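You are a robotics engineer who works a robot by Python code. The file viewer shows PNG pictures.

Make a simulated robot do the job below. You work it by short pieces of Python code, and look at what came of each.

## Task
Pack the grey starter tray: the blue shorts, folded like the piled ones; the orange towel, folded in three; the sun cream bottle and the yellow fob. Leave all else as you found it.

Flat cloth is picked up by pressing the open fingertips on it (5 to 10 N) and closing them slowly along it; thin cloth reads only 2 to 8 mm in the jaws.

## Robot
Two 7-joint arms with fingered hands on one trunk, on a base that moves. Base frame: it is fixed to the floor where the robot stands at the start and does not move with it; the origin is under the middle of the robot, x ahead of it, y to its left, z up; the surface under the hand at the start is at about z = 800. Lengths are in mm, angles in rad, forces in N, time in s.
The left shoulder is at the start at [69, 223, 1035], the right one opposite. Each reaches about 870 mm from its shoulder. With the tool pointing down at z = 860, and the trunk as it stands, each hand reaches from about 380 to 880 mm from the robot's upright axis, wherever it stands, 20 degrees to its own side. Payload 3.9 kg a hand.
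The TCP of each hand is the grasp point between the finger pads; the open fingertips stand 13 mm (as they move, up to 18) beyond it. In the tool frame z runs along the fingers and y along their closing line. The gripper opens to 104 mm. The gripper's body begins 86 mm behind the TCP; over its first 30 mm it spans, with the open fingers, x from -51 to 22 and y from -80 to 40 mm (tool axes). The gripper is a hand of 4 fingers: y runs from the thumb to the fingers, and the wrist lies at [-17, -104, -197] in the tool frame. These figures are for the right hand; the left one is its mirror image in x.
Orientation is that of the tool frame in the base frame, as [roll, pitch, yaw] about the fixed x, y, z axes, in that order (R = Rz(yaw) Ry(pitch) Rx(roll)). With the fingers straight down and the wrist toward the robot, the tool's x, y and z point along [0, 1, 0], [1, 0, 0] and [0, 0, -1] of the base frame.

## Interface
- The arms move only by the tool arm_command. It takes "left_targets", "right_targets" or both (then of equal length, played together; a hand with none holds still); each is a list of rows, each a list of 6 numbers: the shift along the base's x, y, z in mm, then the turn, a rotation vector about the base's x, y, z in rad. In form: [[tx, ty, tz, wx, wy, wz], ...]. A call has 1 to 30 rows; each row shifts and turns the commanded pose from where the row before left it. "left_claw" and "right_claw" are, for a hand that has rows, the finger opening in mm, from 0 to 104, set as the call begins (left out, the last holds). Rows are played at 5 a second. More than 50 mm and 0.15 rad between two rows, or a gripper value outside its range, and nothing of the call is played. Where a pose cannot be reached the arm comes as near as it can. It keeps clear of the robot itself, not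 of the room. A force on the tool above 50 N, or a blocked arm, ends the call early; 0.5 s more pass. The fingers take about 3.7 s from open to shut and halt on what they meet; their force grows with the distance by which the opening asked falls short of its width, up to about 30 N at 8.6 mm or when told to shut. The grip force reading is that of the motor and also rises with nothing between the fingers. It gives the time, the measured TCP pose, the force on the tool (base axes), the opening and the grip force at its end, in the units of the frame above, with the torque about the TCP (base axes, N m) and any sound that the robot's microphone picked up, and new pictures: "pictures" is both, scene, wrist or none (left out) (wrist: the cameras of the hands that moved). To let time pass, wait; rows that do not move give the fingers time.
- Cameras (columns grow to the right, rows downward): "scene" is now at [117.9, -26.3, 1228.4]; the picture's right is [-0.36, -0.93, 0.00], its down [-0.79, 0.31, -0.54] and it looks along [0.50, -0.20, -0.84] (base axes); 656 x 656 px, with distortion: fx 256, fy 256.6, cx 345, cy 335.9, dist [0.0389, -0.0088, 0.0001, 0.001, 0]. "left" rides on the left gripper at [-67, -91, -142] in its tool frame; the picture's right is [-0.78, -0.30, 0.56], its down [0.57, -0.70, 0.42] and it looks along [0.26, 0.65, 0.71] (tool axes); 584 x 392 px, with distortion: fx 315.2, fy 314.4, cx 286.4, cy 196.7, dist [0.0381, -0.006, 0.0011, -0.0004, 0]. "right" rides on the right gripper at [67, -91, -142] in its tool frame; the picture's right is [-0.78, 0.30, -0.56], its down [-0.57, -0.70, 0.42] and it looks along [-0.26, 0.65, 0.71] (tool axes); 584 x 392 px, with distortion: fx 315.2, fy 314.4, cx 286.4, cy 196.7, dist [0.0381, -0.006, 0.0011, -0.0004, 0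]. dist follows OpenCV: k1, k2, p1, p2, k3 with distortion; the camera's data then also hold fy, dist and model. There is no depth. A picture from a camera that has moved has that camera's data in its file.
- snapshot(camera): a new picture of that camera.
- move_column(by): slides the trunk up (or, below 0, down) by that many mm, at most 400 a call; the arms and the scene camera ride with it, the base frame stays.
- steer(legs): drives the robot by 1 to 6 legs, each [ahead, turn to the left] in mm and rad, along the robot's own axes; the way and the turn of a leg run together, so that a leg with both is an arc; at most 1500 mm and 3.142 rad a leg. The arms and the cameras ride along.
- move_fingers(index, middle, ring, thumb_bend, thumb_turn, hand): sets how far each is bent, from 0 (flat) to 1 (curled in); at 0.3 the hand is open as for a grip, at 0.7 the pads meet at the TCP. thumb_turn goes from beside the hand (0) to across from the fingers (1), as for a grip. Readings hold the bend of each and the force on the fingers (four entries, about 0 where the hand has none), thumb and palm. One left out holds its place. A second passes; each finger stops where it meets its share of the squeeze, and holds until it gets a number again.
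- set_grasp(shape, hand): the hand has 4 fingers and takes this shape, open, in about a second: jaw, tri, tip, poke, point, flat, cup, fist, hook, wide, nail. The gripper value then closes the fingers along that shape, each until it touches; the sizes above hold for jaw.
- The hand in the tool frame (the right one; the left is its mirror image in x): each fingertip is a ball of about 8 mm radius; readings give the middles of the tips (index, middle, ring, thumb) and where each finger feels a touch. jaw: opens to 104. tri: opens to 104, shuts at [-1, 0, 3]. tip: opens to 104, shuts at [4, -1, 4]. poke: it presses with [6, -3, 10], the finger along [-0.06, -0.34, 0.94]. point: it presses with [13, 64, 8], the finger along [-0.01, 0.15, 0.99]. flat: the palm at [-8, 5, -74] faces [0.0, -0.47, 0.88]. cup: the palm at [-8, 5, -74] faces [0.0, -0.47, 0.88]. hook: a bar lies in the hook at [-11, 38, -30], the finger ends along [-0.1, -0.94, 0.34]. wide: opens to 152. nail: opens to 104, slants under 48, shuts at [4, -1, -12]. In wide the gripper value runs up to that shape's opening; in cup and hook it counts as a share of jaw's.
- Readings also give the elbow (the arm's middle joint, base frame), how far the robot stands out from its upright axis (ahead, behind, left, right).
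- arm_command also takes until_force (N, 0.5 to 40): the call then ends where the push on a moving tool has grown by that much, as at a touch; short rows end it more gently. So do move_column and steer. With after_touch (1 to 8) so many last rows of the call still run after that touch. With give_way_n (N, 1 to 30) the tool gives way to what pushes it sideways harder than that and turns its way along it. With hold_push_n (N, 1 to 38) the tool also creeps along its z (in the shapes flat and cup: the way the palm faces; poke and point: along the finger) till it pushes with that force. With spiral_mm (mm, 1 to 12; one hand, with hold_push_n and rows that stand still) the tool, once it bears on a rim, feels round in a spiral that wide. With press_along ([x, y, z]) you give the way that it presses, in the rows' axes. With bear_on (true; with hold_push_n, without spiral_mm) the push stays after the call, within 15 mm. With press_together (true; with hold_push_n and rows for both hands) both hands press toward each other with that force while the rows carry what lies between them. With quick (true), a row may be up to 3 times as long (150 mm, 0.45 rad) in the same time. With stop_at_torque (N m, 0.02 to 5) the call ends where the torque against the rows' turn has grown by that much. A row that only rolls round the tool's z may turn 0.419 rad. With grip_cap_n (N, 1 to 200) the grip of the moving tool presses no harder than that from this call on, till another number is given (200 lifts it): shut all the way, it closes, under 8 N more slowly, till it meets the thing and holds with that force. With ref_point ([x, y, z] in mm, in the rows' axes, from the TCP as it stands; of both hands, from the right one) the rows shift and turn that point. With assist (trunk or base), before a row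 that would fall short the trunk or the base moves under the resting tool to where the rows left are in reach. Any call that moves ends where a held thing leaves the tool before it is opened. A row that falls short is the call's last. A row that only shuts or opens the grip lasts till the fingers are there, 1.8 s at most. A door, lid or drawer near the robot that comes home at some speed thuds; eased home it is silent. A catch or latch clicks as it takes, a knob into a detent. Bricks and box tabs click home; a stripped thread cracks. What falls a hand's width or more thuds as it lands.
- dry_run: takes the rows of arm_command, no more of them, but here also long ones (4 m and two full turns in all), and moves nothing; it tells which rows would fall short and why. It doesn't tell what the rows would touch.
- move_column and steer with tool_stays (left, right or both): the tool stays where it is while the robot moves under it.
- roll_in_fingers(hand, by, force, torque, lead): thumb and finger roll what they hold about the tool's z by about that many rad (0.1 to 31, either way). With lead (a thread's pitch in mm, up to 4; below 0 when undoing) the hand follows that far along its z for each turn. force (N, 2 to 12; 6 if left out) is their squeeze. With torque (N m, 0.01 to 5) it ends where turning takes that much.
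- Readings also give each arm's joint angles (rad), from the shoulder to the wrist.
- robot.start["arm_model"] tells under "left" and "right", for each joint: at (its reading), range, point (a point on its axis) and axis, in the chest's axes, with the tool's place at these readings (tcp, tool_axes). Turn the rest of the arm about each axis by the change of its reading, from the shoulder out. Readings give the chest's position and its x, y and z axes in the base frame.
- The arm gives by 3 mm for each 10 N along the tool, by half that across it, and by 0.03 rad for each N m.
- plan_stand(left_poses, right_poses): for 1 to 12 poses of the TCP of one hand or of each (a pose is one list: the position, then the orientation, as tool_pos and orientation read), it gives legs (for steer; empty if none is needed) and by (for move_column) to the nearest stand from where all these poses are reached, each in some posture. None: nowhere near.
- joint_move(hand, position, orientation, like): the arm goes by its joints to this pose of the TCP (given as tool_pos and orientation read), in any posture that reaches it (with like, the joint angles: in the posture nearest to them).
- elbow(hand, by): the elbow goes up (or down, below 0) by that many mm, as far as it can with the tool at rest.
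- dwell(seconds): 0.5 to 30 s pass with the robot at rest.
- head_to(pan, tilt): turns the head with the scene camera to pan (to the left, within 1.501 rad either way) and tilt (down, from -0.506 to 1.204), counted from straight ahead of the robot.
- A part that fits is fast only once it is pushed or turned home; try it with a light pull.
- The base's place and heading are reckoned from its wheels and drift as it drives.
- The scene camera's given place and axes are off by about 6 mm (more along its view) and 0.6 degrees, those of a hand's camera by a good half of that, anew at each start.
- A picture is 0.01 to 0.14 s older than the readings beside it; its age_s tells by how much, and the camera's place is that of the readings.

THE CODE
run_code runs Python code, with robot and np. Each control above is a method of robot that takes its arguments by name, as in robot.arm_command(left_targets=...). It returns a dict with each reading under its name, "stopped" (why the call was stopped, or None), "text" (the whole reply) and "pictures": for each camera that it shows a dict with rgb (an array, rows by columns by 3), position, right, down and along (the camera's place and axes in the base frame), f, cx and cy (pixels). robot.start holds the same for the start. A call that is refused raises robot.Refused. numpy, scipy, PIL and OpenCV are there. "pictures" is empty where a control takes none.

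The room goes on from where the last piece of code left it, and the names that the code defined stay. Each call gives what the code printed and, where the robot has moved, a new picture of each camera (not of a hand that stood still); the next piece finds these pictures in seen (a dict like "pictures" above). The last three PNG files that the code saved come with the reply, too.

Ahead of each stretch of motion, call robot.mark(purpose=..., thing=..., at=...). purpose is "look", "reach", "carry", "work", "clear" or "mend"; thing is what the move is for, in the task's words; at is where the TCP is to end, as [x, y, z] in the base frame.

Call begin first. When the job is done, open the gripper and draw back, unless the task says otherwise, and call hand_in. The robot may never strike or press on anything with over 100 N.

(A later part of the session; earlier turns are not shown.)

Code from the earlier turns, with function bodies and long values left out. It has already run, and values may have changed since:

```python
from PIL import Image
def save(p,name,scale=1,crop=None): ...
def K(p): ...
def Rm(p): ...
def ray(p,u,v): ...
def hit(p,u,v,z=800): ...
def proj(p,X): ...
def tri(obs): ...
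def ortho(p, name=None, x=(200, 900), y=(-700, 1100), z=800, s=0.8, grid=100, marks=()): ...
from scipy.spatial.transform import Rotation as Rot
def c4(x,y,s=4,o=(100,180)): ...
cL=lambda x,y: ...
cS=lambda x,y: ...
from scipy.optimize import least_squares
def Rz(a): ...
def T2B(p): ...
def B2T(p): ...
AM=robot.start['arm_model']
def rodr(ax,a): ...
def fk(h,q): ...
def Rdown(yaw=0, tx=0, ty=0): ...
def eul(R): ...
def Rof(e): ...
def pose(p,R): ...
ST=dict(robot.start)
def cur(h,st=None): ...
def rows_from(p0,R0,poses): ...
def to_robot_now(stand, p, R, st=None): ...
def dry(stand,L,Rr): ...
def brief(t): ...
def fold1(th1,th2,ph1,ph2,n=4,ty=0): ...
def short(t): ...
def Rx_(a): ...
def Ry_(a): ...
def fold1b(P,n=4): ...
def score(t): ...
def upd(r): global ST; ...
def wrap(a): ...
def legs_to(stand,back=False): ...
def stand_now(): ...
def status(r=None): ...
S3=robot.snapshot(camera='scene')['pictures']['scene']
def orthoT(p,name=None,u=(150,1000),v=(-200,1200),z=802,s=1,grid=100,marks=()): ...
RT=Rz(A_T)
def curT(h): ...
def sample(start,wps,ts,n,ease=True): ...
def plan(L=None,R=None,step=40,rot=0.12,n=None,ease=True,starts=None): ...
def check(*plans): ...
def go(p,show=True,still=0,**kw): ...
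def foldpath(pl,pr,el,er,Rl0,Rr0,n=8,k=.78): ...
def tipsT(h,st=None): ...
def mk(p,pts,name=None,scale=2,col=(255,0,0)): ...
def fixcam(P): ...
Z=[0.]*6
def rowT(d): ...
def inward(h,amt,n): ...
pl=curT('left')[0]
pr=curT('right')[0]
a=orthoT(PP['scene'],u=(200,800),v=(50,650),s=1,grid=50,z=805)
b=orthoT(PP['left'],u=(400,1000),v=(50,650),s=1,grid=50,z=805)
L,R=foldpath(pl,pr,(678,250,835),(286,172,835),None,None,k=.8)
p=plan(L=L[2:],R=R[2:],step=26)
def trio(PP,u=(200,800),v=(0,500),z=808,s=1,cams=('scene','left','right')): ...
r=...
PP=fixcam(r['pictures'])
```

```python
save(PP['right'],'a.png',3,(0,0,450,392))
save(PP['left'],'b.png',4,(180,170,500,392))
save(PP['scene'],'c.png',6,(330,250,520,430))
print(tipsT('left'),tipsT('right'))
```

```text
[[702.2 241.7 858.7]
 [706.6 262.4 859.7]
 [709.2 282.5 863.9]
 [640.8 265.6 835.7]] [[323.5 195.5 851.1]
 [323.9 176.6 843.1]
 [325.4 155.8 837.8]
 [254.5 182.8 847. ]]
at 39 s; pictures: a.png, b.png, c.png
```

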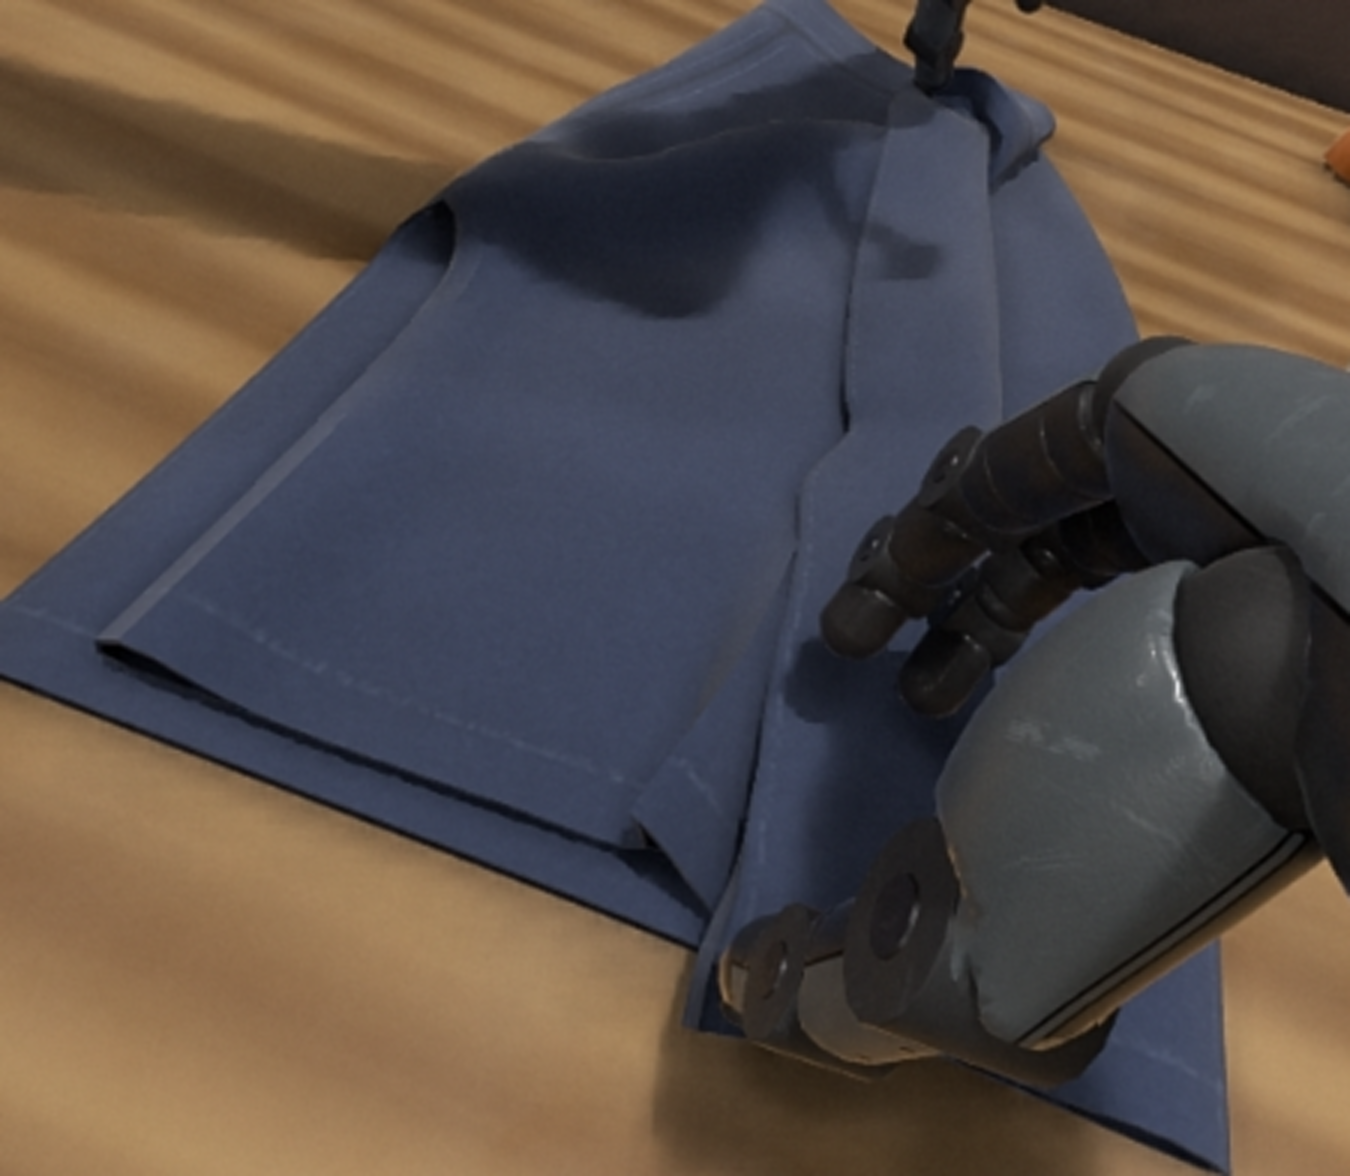

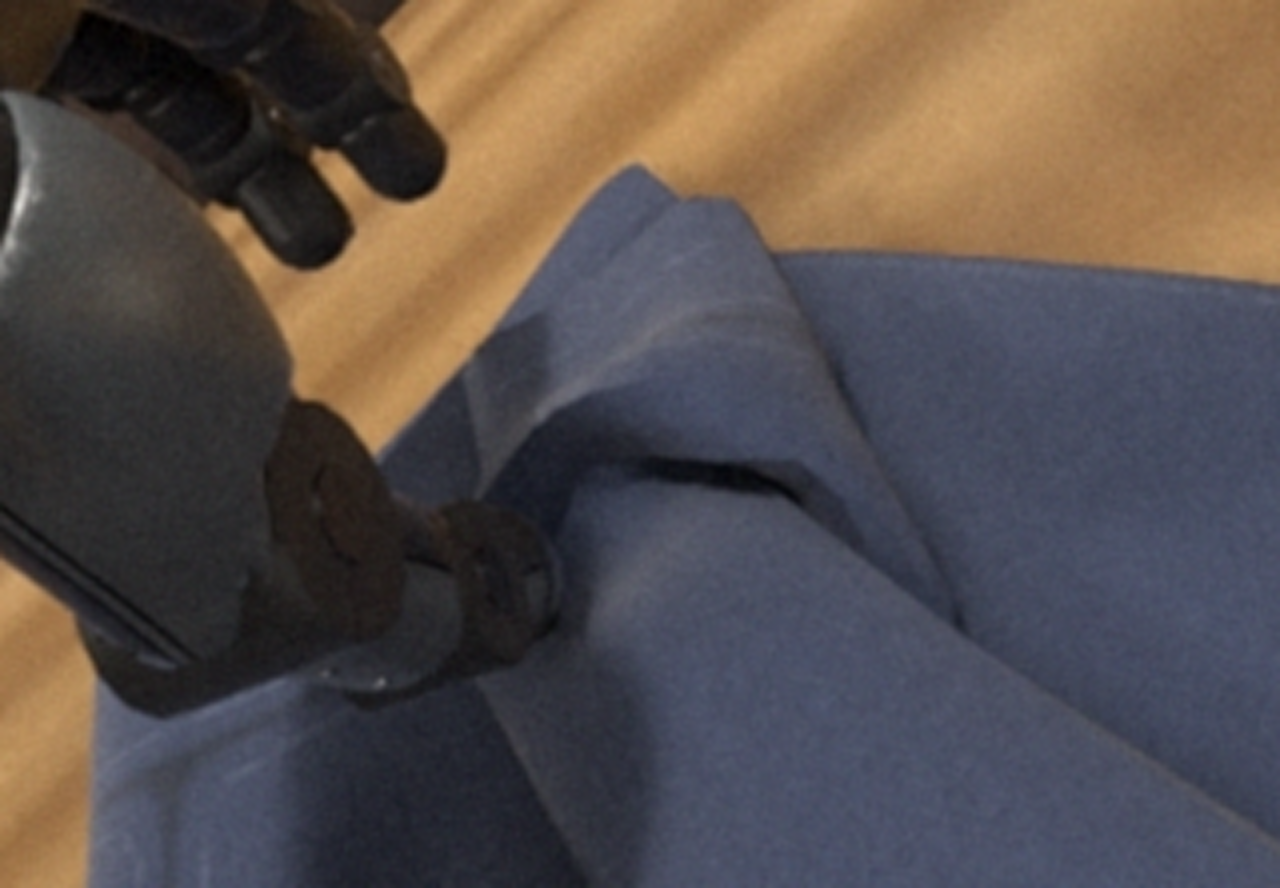

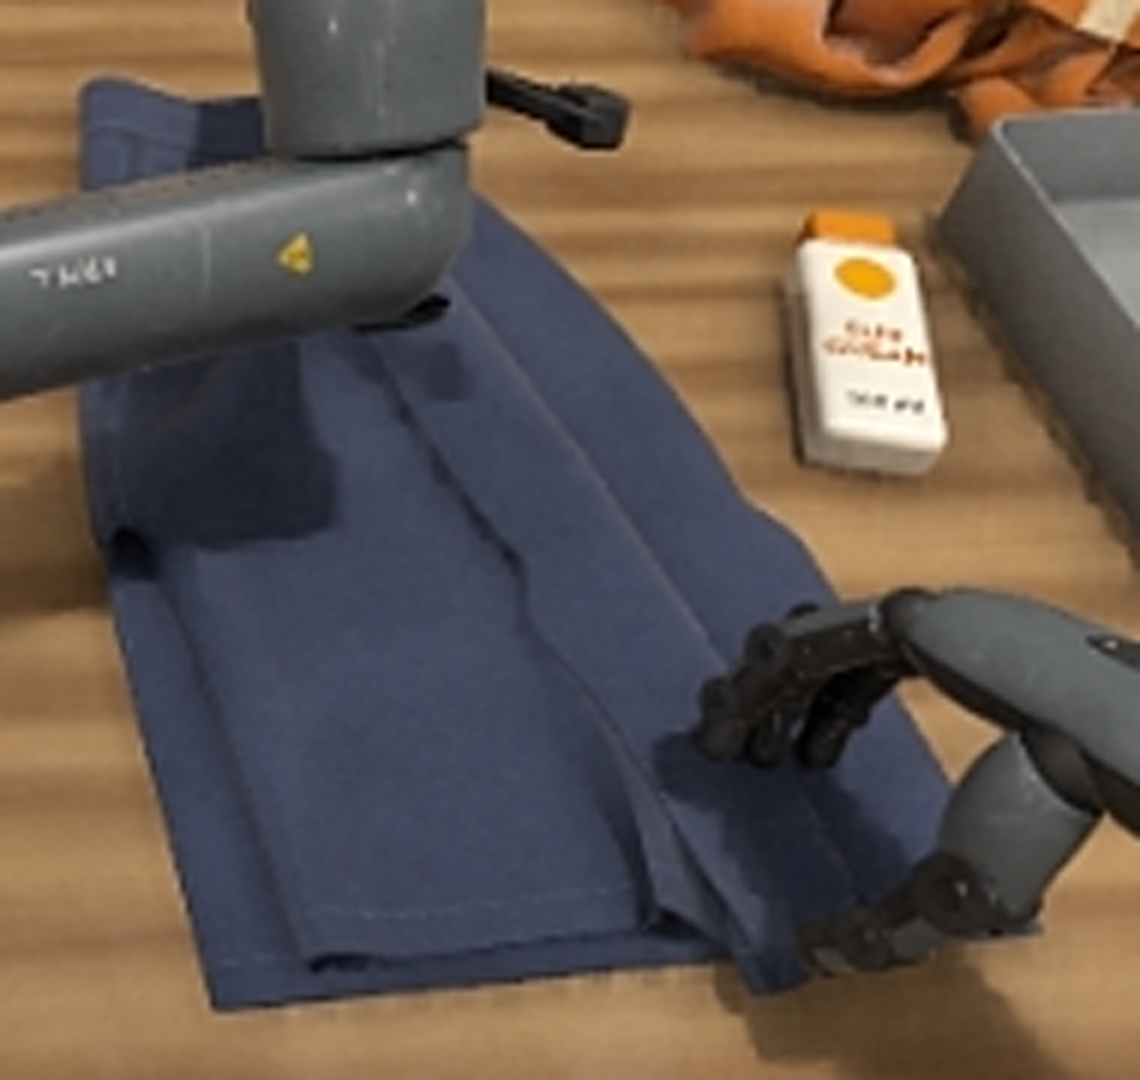

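```python
s6=lambda x,y:c4(x,y,6,(330,250)); r3=lambda x,y:c4(x,y,3,(0,0))
for n_,a,b in [('notch',s6(517,562),r3(847,433)),('top in hem',s6(310,965),r3(98,645)),('low out hem',s6(1040,930),r3(1230,1170)),('flap hem',s6(757,995),r3(685,1028)),('crotch',s6(128,532),r3(440,203)),('pleat',s6(648,912),r3(632,818))]:
    X,e=tri([(PP['scene'],*a),(PP['right'],*b)]);print(n_,B2T(X),e)
def ik(h,pT,RTool,q0,w=0.02,qn=None):
    C=np.array(ST['chest axes']).T;c=np.array(ST['chest position'])
    p=C.T@(RT@np.array(pT,float)-c);Rg=C.T@RT@RTool;rg=np.array(AM[h]['range']);qn=np.array(q0 if qn is None else qn)
    def f(q):
        a,b,_,_=fk(h,q);return np.concatenate([(a-p)/100,Rot.from_matrix(b@Rg.T).as_rotvec()*2,w*(q-qn)])
    s=least_squares(f,np.clip(q0,rg[:,0]+1e-3,rg[:,1]-1e-3),bounds=(rg[:,0],rg[:,1]))
    return s.x,np.linalg.norm(s.fun[:6])*100,RT.T@(C@fk(h,s.x)[2][3]+c)
np.set_printoptions(precision=2)
for q0 in (ST['right_joint angles'],[.3,1.3,-.7,2.2,-1.4,1.5,-.6],[1.3,1.24,-.67,2.1,-1.8,1.7,-2]):
    print(ik('right',(350,225,822),Rdown(0.1),q0))
np.set_printoptions(precision=1)
print(B2T(ST['right_elbow']))
for yr,ro in ((0.1,0),(0.1,0.15),(-0.2,0),(0.2,0)):
    Lw=[((610,275,865),Rdown(0.1)),((590,290,840),Rdown(0.2)),((590,290,819),Rdown(0.2)),((612,190,819),Rdown(0.2))]
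    Rr_=Rx_(ro)@Rdown(yr)
    Rw=[((320,205,865),Rr_),((345,228,840),Rr_),((345,228,822),Rr_),((367,128,822),Rr_)]
    print(yr,ro,check(plan(L=Lw,R=Rw,step=20)))
```

```text
notch [434.3 230.3 805.9] [array([ 0.1, -0.3]), array([-0.5,  0.4])]
top in hem [271.5 342.  812.7] [array([0.1, 1. ]), array([ 2.1, -2.7])]
low out hem [297.4  49.5 733.6] [array([0.1, 0.4]), array([ 0.2, -1.2])]
flap hem [254.2 196.2 801.7] [array([0.5, 1.4]), array([ 1.5, -5. ])]
crotch [448.2 385.1 820.8] [array([-0.2,  0.5]), array([ 0.8, -0.8])]
pleat [284.2 225.4 808.2] [array([0. , 0.4]), array([ 0.6, -1. ])]
(array([ 1.82,  1.38, -1.99,  2.31, -2.23,  0.74, -1.83]), np.float64(0.10342957776595398), array([  96.03,  -37.31, 1217.83]))
(array([ 0.74,  1.37, -0.86,  2.31, -2.22,  1.06, -2.25]), np.float64(0.04305400810924379), array([  42.71,  -72.22, 1073.27]))
(array([ 0.83,  1.4 , -0.96,  2.31, -2.21,  1.03, -2.21]), np.float64(0.035746099935478864), array([  47.72,  -72.37, 1088.57]))
[ -82.8  -57.6 1179. ]
0.1 0 (13, 1, 'every row is in reach')
0.1 0.15 (13, 1, 'every row is in reach')
-0.2 0 (13, 1, 'every row is in reach')
0.2 0 (13, 1, 'every row is in reach')
at 39 s; pictures: scene
```

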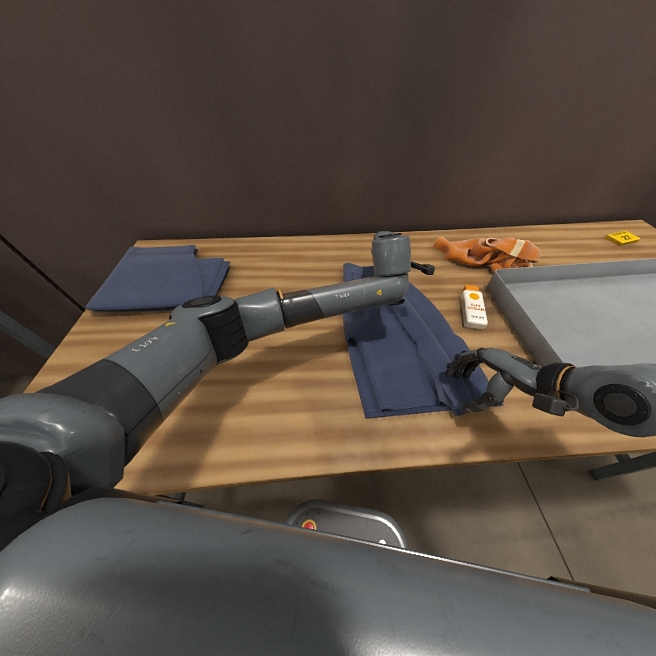

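```python
robot.mark(purpose="mend",thing="the blue shorts",at=T2B((355,110,818)).tolist())
Lw=[((630,264,858),Ry_(-.17)@Rdown(0.0)),((590,268,838),Rdown(0.2)),((590,268,821),Rdown(0.2))]
Rw=[((312,197,858),Rx_(.18)@Rdown(0.1)),((335,207,840),Rdown(0.2)),((335,207,824),Rdown(0.2))]
r=go(plan(L=Lw,R=Rw,step=18),still=2)
r=upd(robot.arm_command(left_targets=[Z]*7,right_targets=[Z]*7,hold_push_n=1.5,pictures='both'));status(r)
print(tipsT('left'),tipsT('right'))
```

```text
t 41.0 stopped None stand (np.float64(-48.5), np.float64(446.2), -0.236) chest z 1095.2
  left T [590.1 268.4 820.6] F [0.2, 0.1, 0.4] open 51.5 grip 0.1 ff [0.0, 0.0, 0.0, 0.0, 0.0, 0.0] q [1.035, 0.22, -0.988, 1.302, 0.333, -1.632, 1.494]
  right T [334.6 207.9 824.8] F [0.4, -0.1, 0.4] open 52.4 grip 0.1 ff [0.1, 0.1, 0.0, 0.0, 0.0, 0.0] q [1.857, 1.501, -2.077, 2.328, -2.154, 0.621, -2.065]
  # left joints allow a turn about the tool's z of: [2.269, -0.873]
  # right joints allow a turn about the tool's z of: [1.396, -0.175]
t 42.6 stopped None stand (np.float64(-48.5), np.float64(446.2), -0.236) chest z 1095.2
  left T [590.4 268.2 818.1] F [0.1, 0.2, 1.0] open 51.5 grip 0.0 ff [0.0, 0.1, 0.0, 0.0, 0.0, 0.0] q [1.033, 0.218, -0.991, 1.297, 0.33, -1.625, 1.496]
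  right T [334.8 207.7 823. ] F [0.3, 0.0, 1.1] open 52.4 grip 0.1 ff [0.0, 0.0, 0.0, 0.0, 0.0, 0.1] q [1.852, 1.497, -2.077, 2.327, -2.161, 0.621, -2.058]
  # left joints allow a turn about the tool's z of: [2.269, -0.873]
  # right joints allow a turn about the tool's z of: [1.396, -0.175]
[[625.5 264.9 814.5]
 [621.4 285.7 813.9]
 [617.1 305.7 816.8]
 [555.7 261.  815.6]] [[366.7 223.9 818.4]
 [370.1 203.6 818.5]
 [374.6 182.9 821.7]
 [300.3 200.7 820.4]]
at 43 s; pictures: scene, right, left
```

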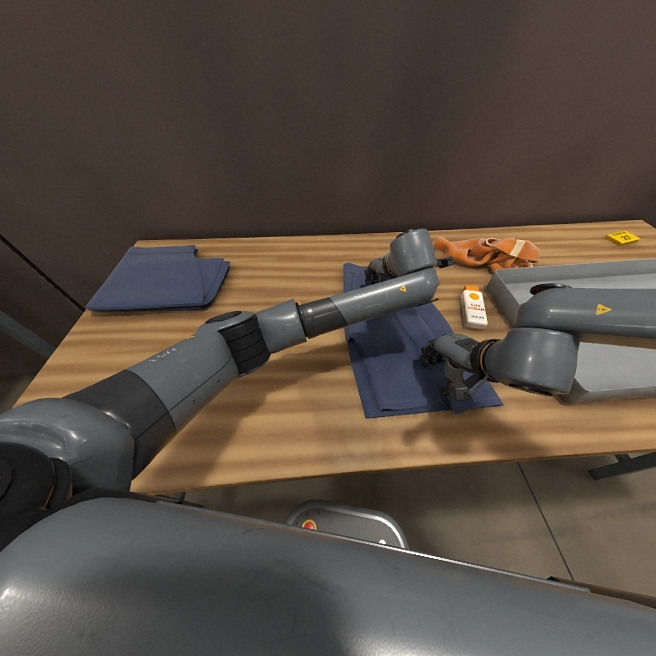

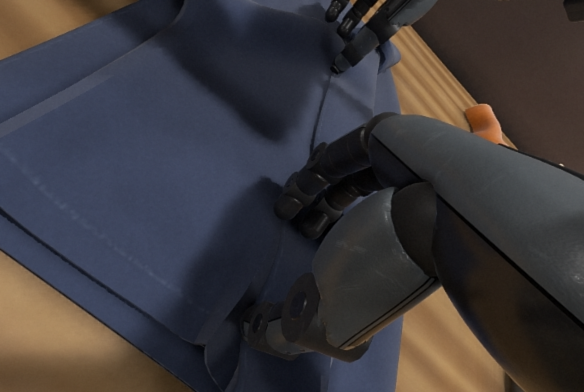

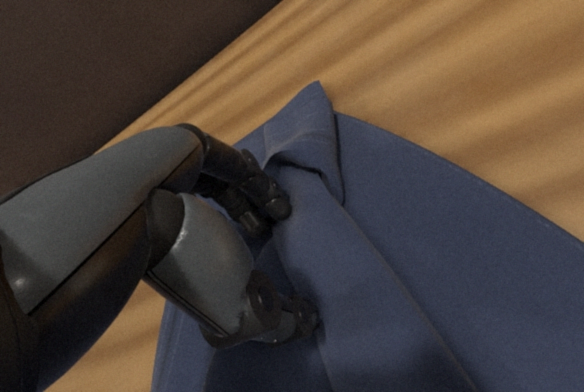

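```python
d=np.array([0.2,-0.98,0])
r=upd(robot.arm_command(left_targets=[rowT(d*6.5)]*7,right_targets=[rowT(d*6.5)]*7,pictures='both'));status(r)
PP=fixcam(r['pictures']);trio(PP)
```

```text
t 44.5 stopped None stand (np.float64(-48.5), np.float64(446.2), -0.236) chest z 1095.3
  left T [598.9 224.2 818.6] F [-0.6, 1.2, 1.5] open 51.9 grip 0.1 ff [0.0, 0.1, 0.0, 0.0, 0.0, 0.1] q [1.145, 0.073, -1.011, 1.042, 0.358, -1.548, 1.496]
  right T [343.4 163.4 823.1] F [-0.1, 0.4, 0.5] open 52.1 grip 0.0 ff [0.1, 0.1, 0.0, 0.1, 0.0, 0.0] q [1.866, 1.609, -2.162, 2.243, -2.014, 0.513, -2.337]
  # left joints allow a turn about the tool's z of: [1.92, -0.524]
  # right joints allow a turn about the tool's z of: [1.222, 0.0]
at 45 s; pictures: scene, right, left, o.png
```

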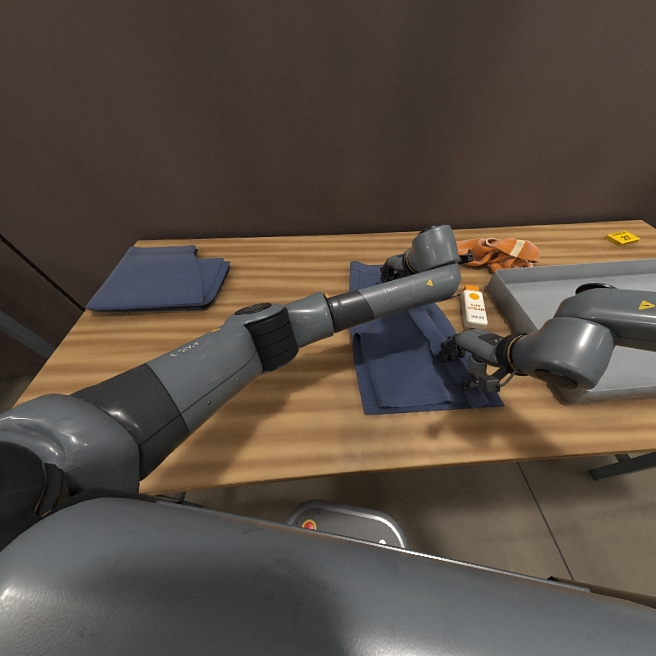

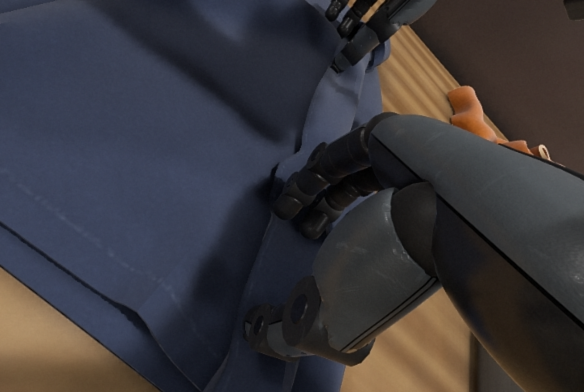

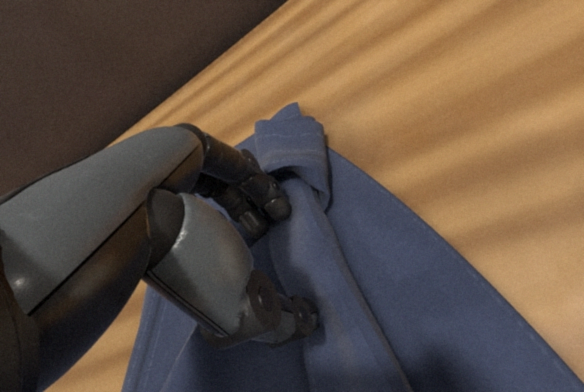

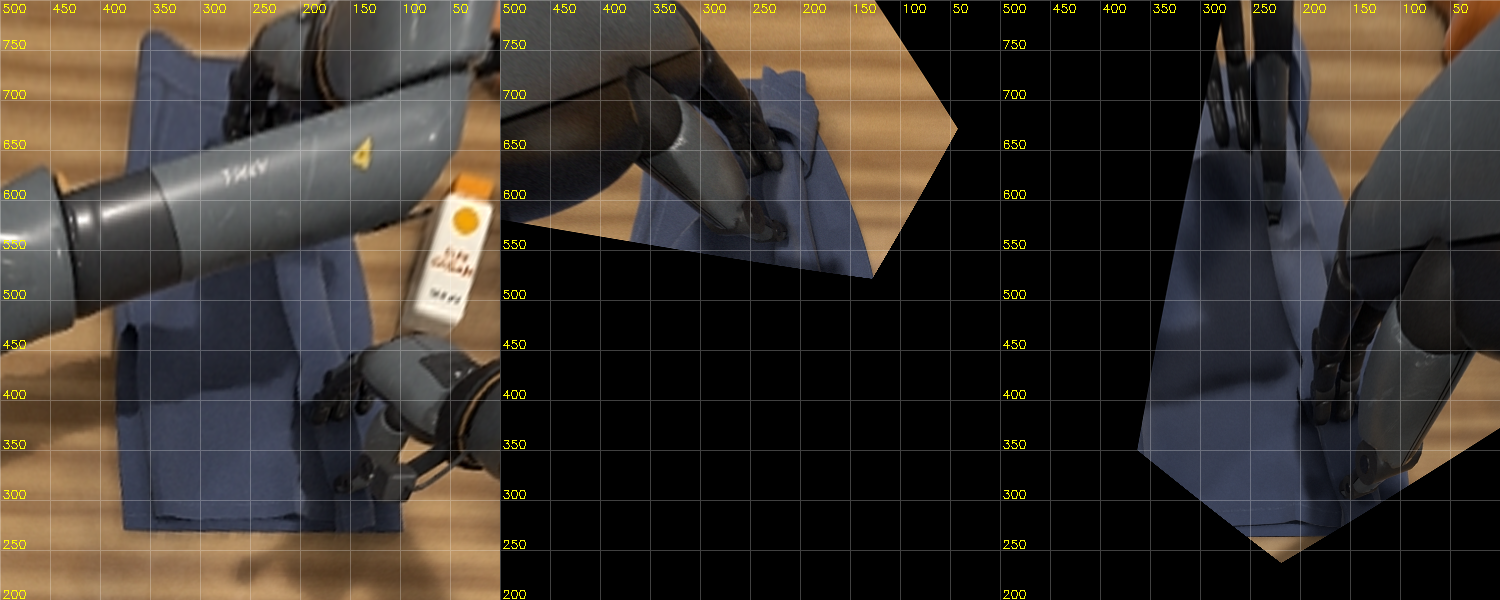

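```python
r=upd(robot.arm_command(left_targets=[rowT(d*2+[0,0,2])]+[rowT(d*7)]*7,right_targets=[rowT(d*6.5)]*8,pictures='both'));status(r)
PP=fixcam(r['pictures']);trio(PP)
```

```text
t 46.9 stopped None stand (np.float64(-48.5), np.float64(446.2), -0.236) chest z 1095.3
  left T [609.2 173.4 820.6] F [-0.4, 0.4, 0.6] open 51.7 grip 0.1 ff [0.0, 0.0, 0.0, 0.0, 0.0, 0.1] q [1.381, -0.124, -1.175, 0.606, 0.599, -1.363, 1.511]
  right T [354.8 111.6 822.6] F [0.0, 0.0, 0.2] open 52.6 grip 0.0 ff [0.1, 0.0, 0.0, 0.0, 0.0, 0.0] q [1.812, 1.705, -2.176, 2.124, -1.775, 0.436, -2.716]
  # left joints allow a turn about the tool's z of: [1.571, 0.0]
  # right joints allow a turn about the tool's z of: [0.0, 0.0]
at 47 s; pictures: scene, right, left, o.png
```

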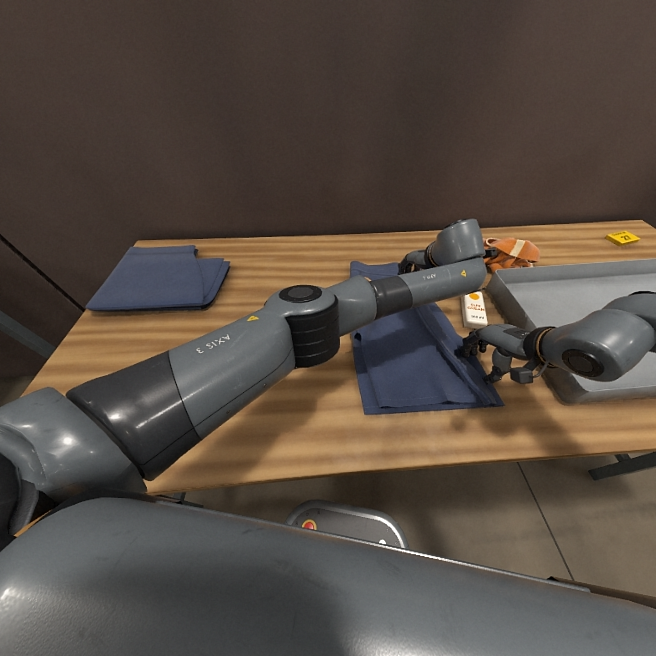

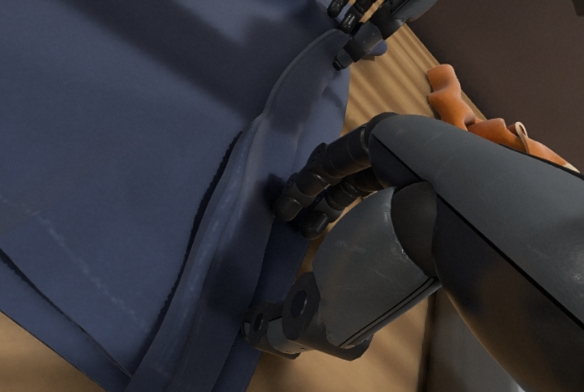

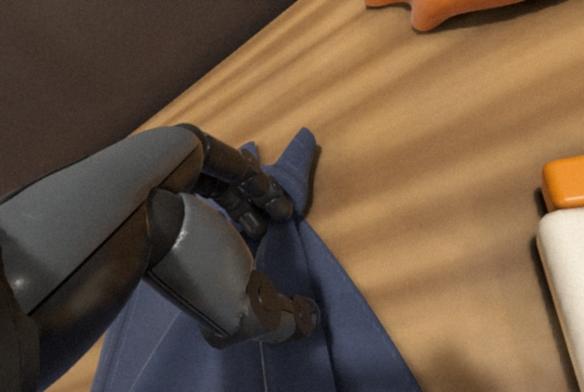

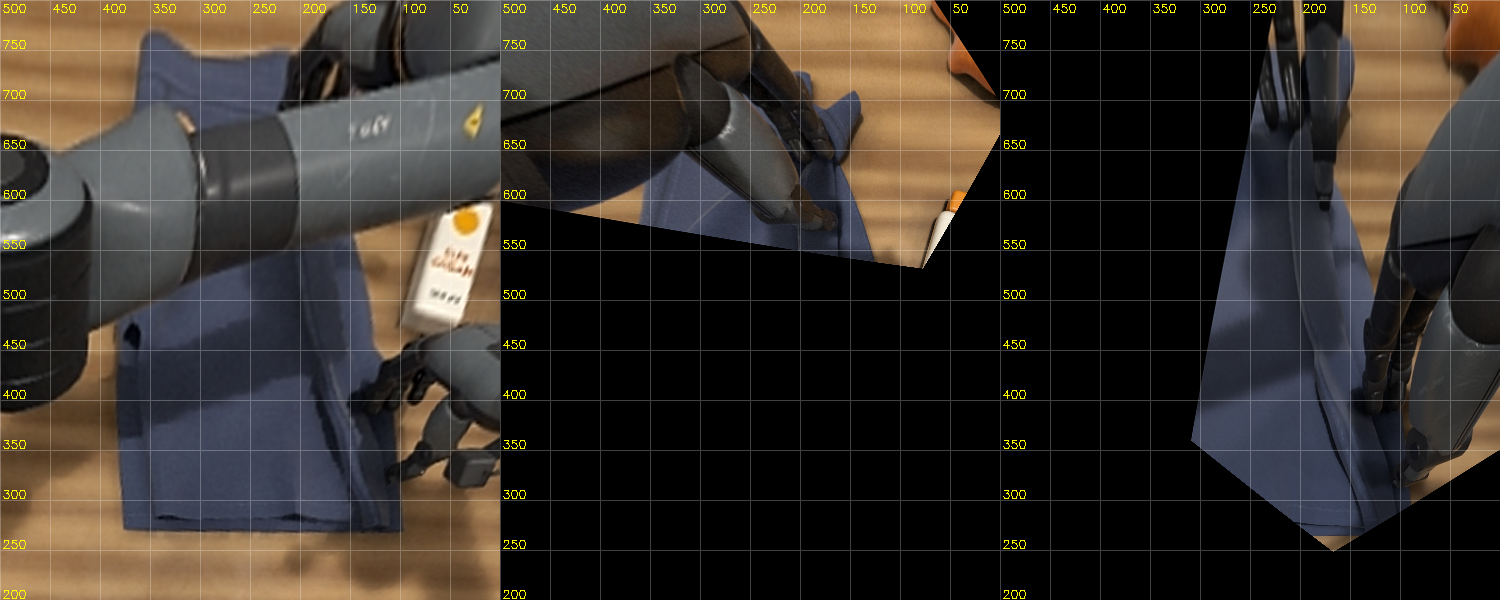

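```python
robot.mark(purpose="mend",thing="the blue shorts",at=T2B((330,200,900)).tolist())
Lw=[((606,185,860),Rdown(0.2)),((540,400,950),Rdown(0.0))]
Rw=[((353,115,860),Rdown(0.2)),((335,170,900),Rdown(0.2))]
r=go(plan(L=Lw,R=Rw,step=30),pictures='both')
PP=fixcam(r['pictures']);trio(PP)
save(PP['scene'],'c.png',6,(330,250,520,430));save(PP['left'],'b.png',2.5)
```

```text
t 49.4 stopped None stand (np.float64(-48.5), np.float64(446.2), -0.236) chest z 1095.8
  left T [540.  400.2 950.1] F [0.2, -0.2, -0.1] open 52.1 grip 0.0 ff [0.1, 0.1, 0.1, 0.0, 0.1, 0.1] q [1.011, 0.805, -0.857, 2.058, 0.695, -1.782, 1.389]
  right T [334.9 169.7 899.8] F [-0.1, -0.2, 0.0] open 52.6 grip 0.0 ff [0.0, 0.1, 0.0, 0.1, 0.0, 0.0] q [1.948, 1.801, -2.042, 2.325, -1.735, 0.675, -2.604]
  # left joints allow a turn about the tool's z of: [4.189, -2.094]
  # right joints allow a turn about the tool's z of: [5.934, -0.175]
at 49 s; pictures: scene, right, left, o.png, c.png, b.png
```

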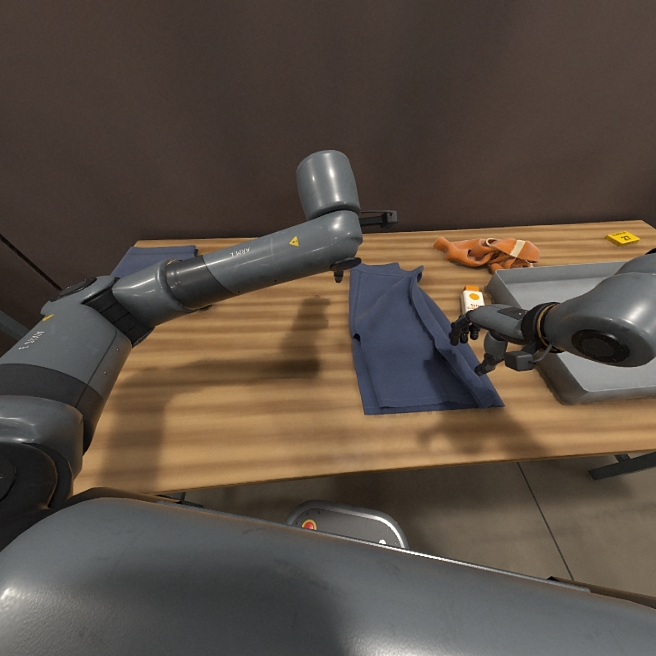

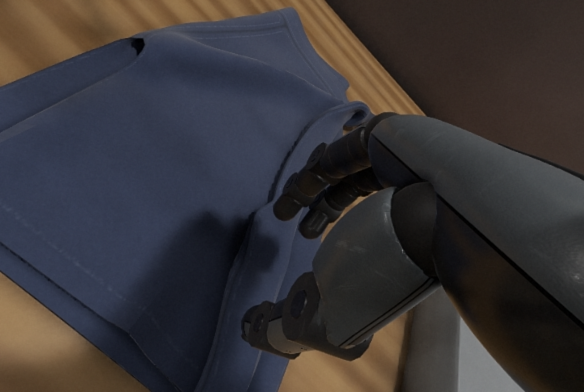

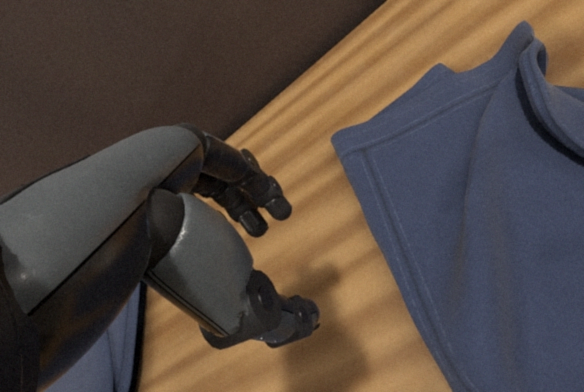

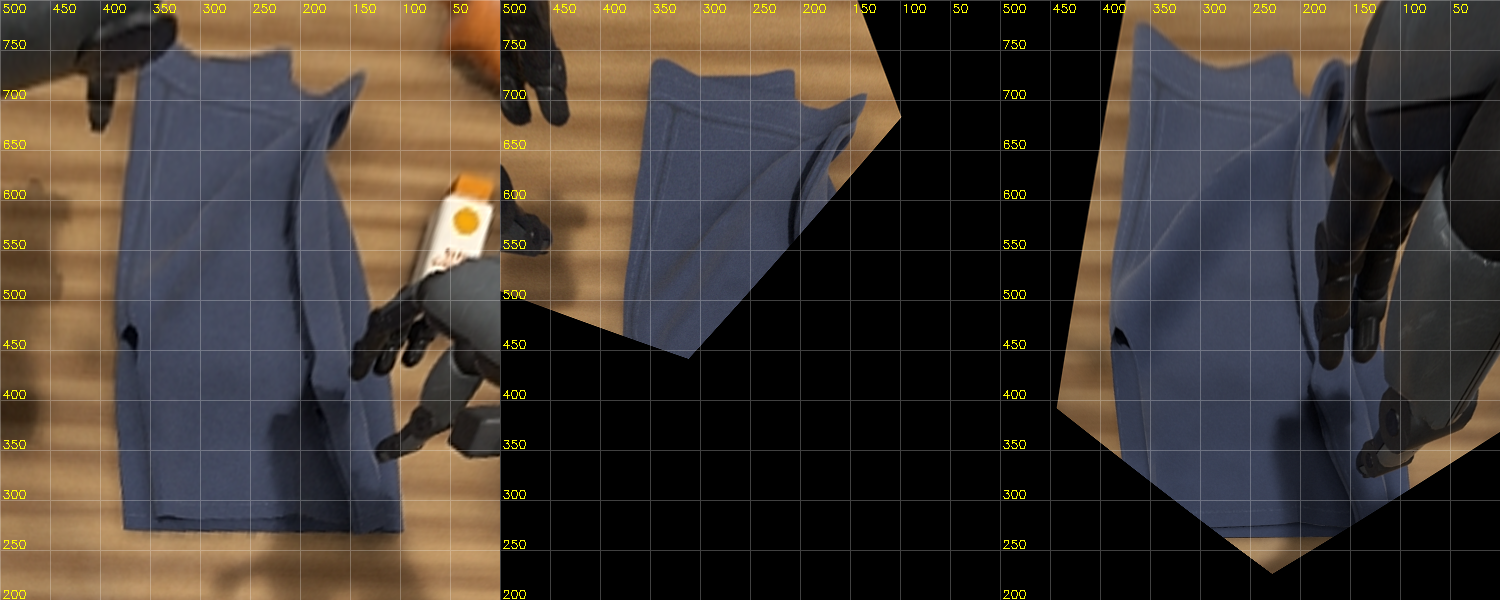

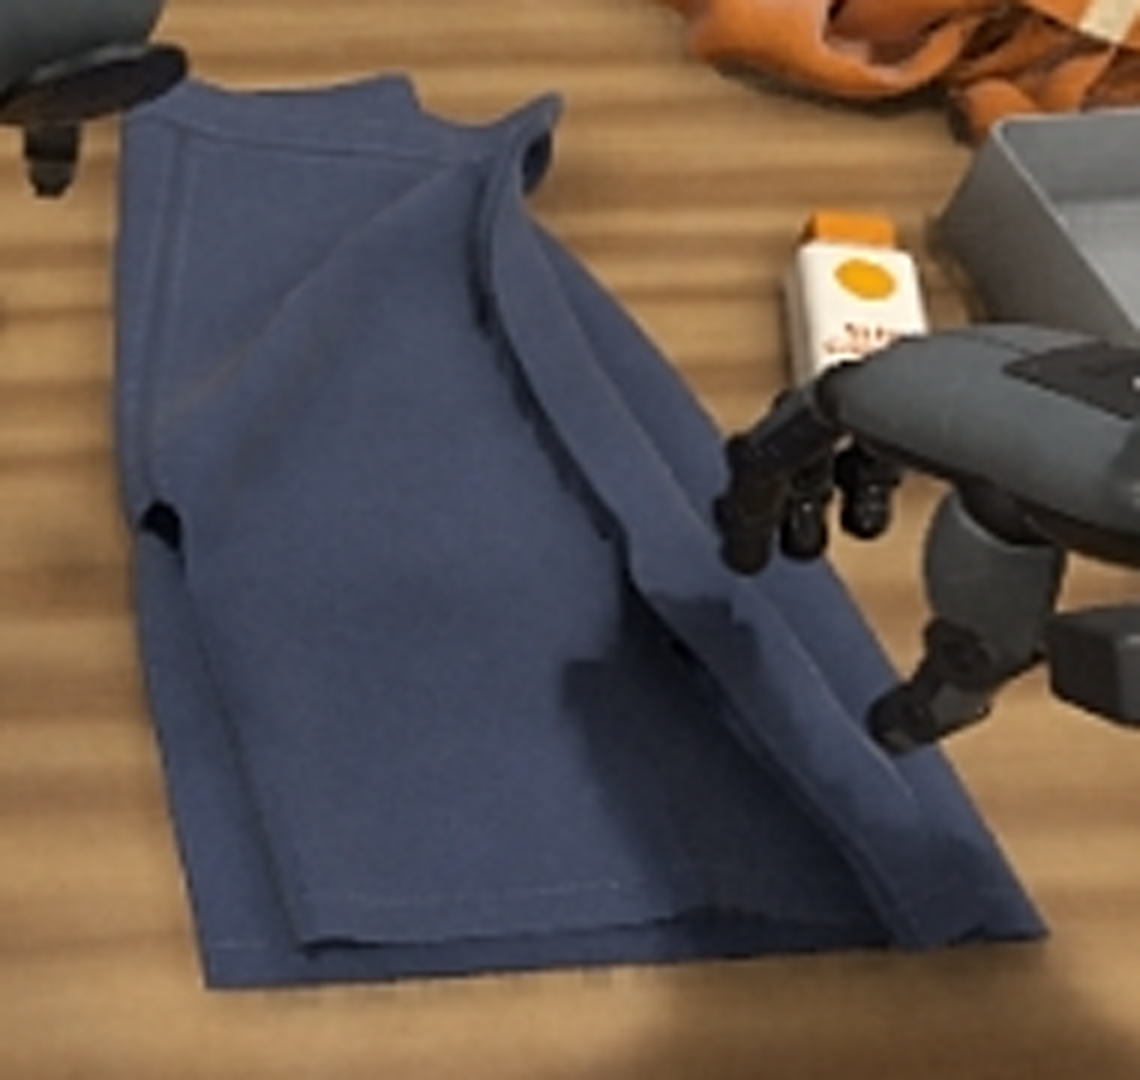

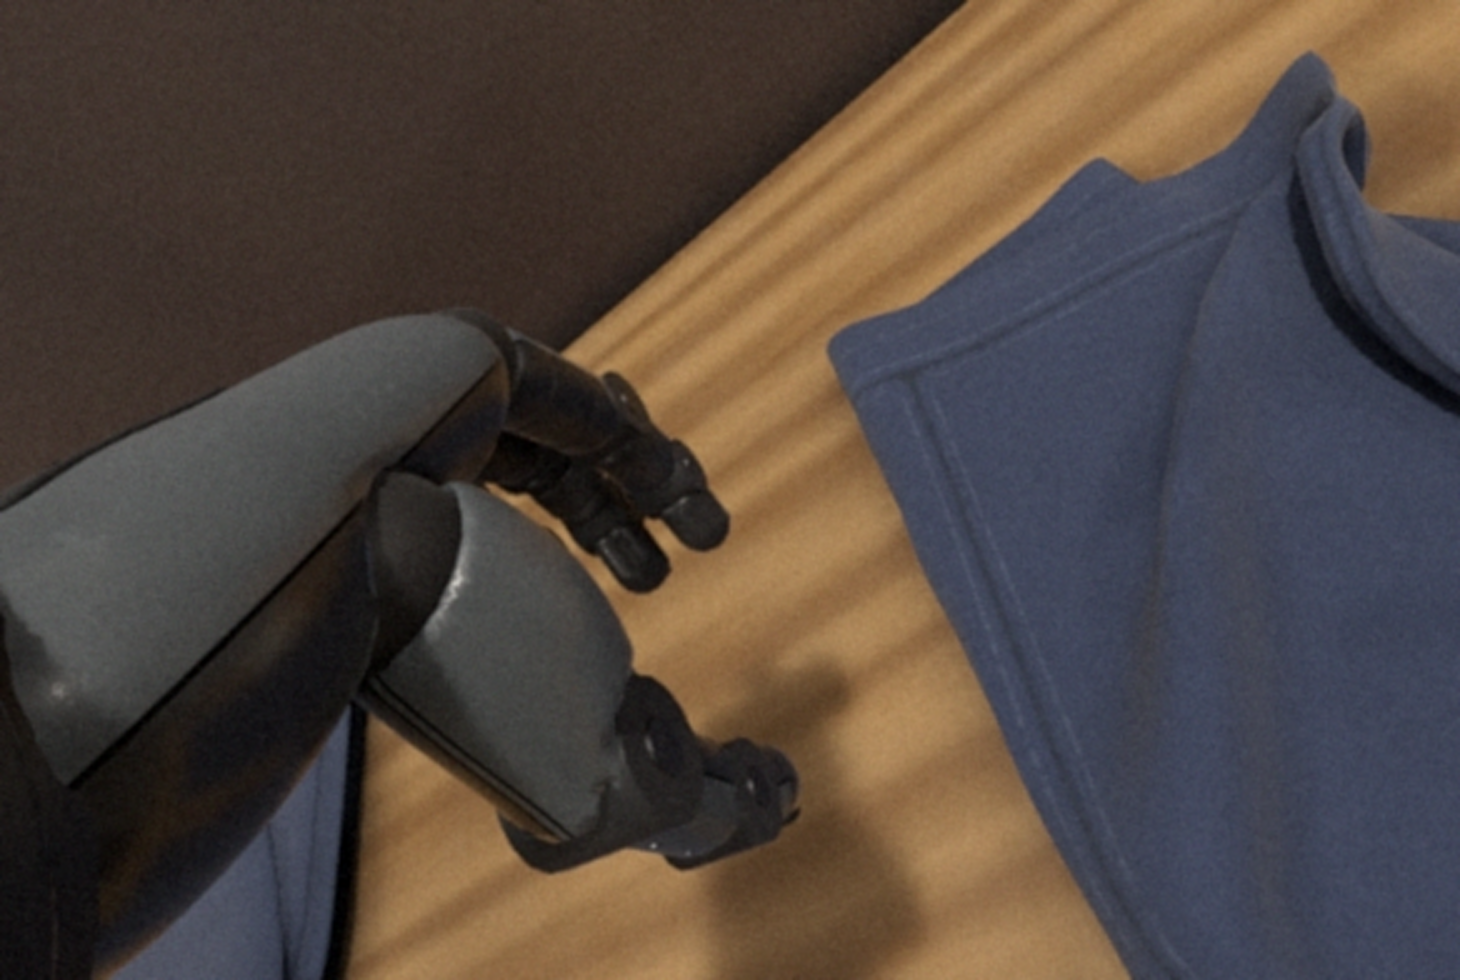

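```python
PPA=PP
robot.mark(purpose="mend",thing="the blue shorts",at=T2B((330,-60,980)).tolist())
r=go(plan(L=[((500,520,1000),Rdown(-0.4))],R=[((380,130,990),Rdown(-0.3))],step=35),show=False)
lg=legs_to((-45,160,-0.05));print(lg)
r=upd(robot.steer(legs=lg));status(r)
PP=fixcam({c:robot.snapshot(camera=c)['pictures'][c] for c in('scene','left','right')});trio(PP)
save(PP['scene'],'c.png',5,(220,230,440,440))
```

```text
[[0, -1.322557148216835], [286.2600092862473, 0], [0, 1.508557148216835]]
t 60.0 stopped None stand (np.float64(-36.3), np.float64(161.0), -0.056) chest z 1094.5
  left T [491.4 328.2 999.4] F [0.1, 0.1, 0.0] open 52.1 grip 0.0 ff [0.0, 0.0, 0.0, 0.1, 0.2, 0.0] q [0.653, 1.25, -0.339, 2.365, 1.119, -1.529, 0.887]
  right T [439.4 -76.3 990. ] F [0.3, -0.1, -0.1] open 52.6 grip 0.1 ff [0.1, 0.0, 0.0, 0.0, 0.0, 0.0] q [2.155, 1.705, -1.95, 2.173, -1.695, 1.068, -2.143]
at 60 s; pictures: scene, right, left, o.png, c.png
```

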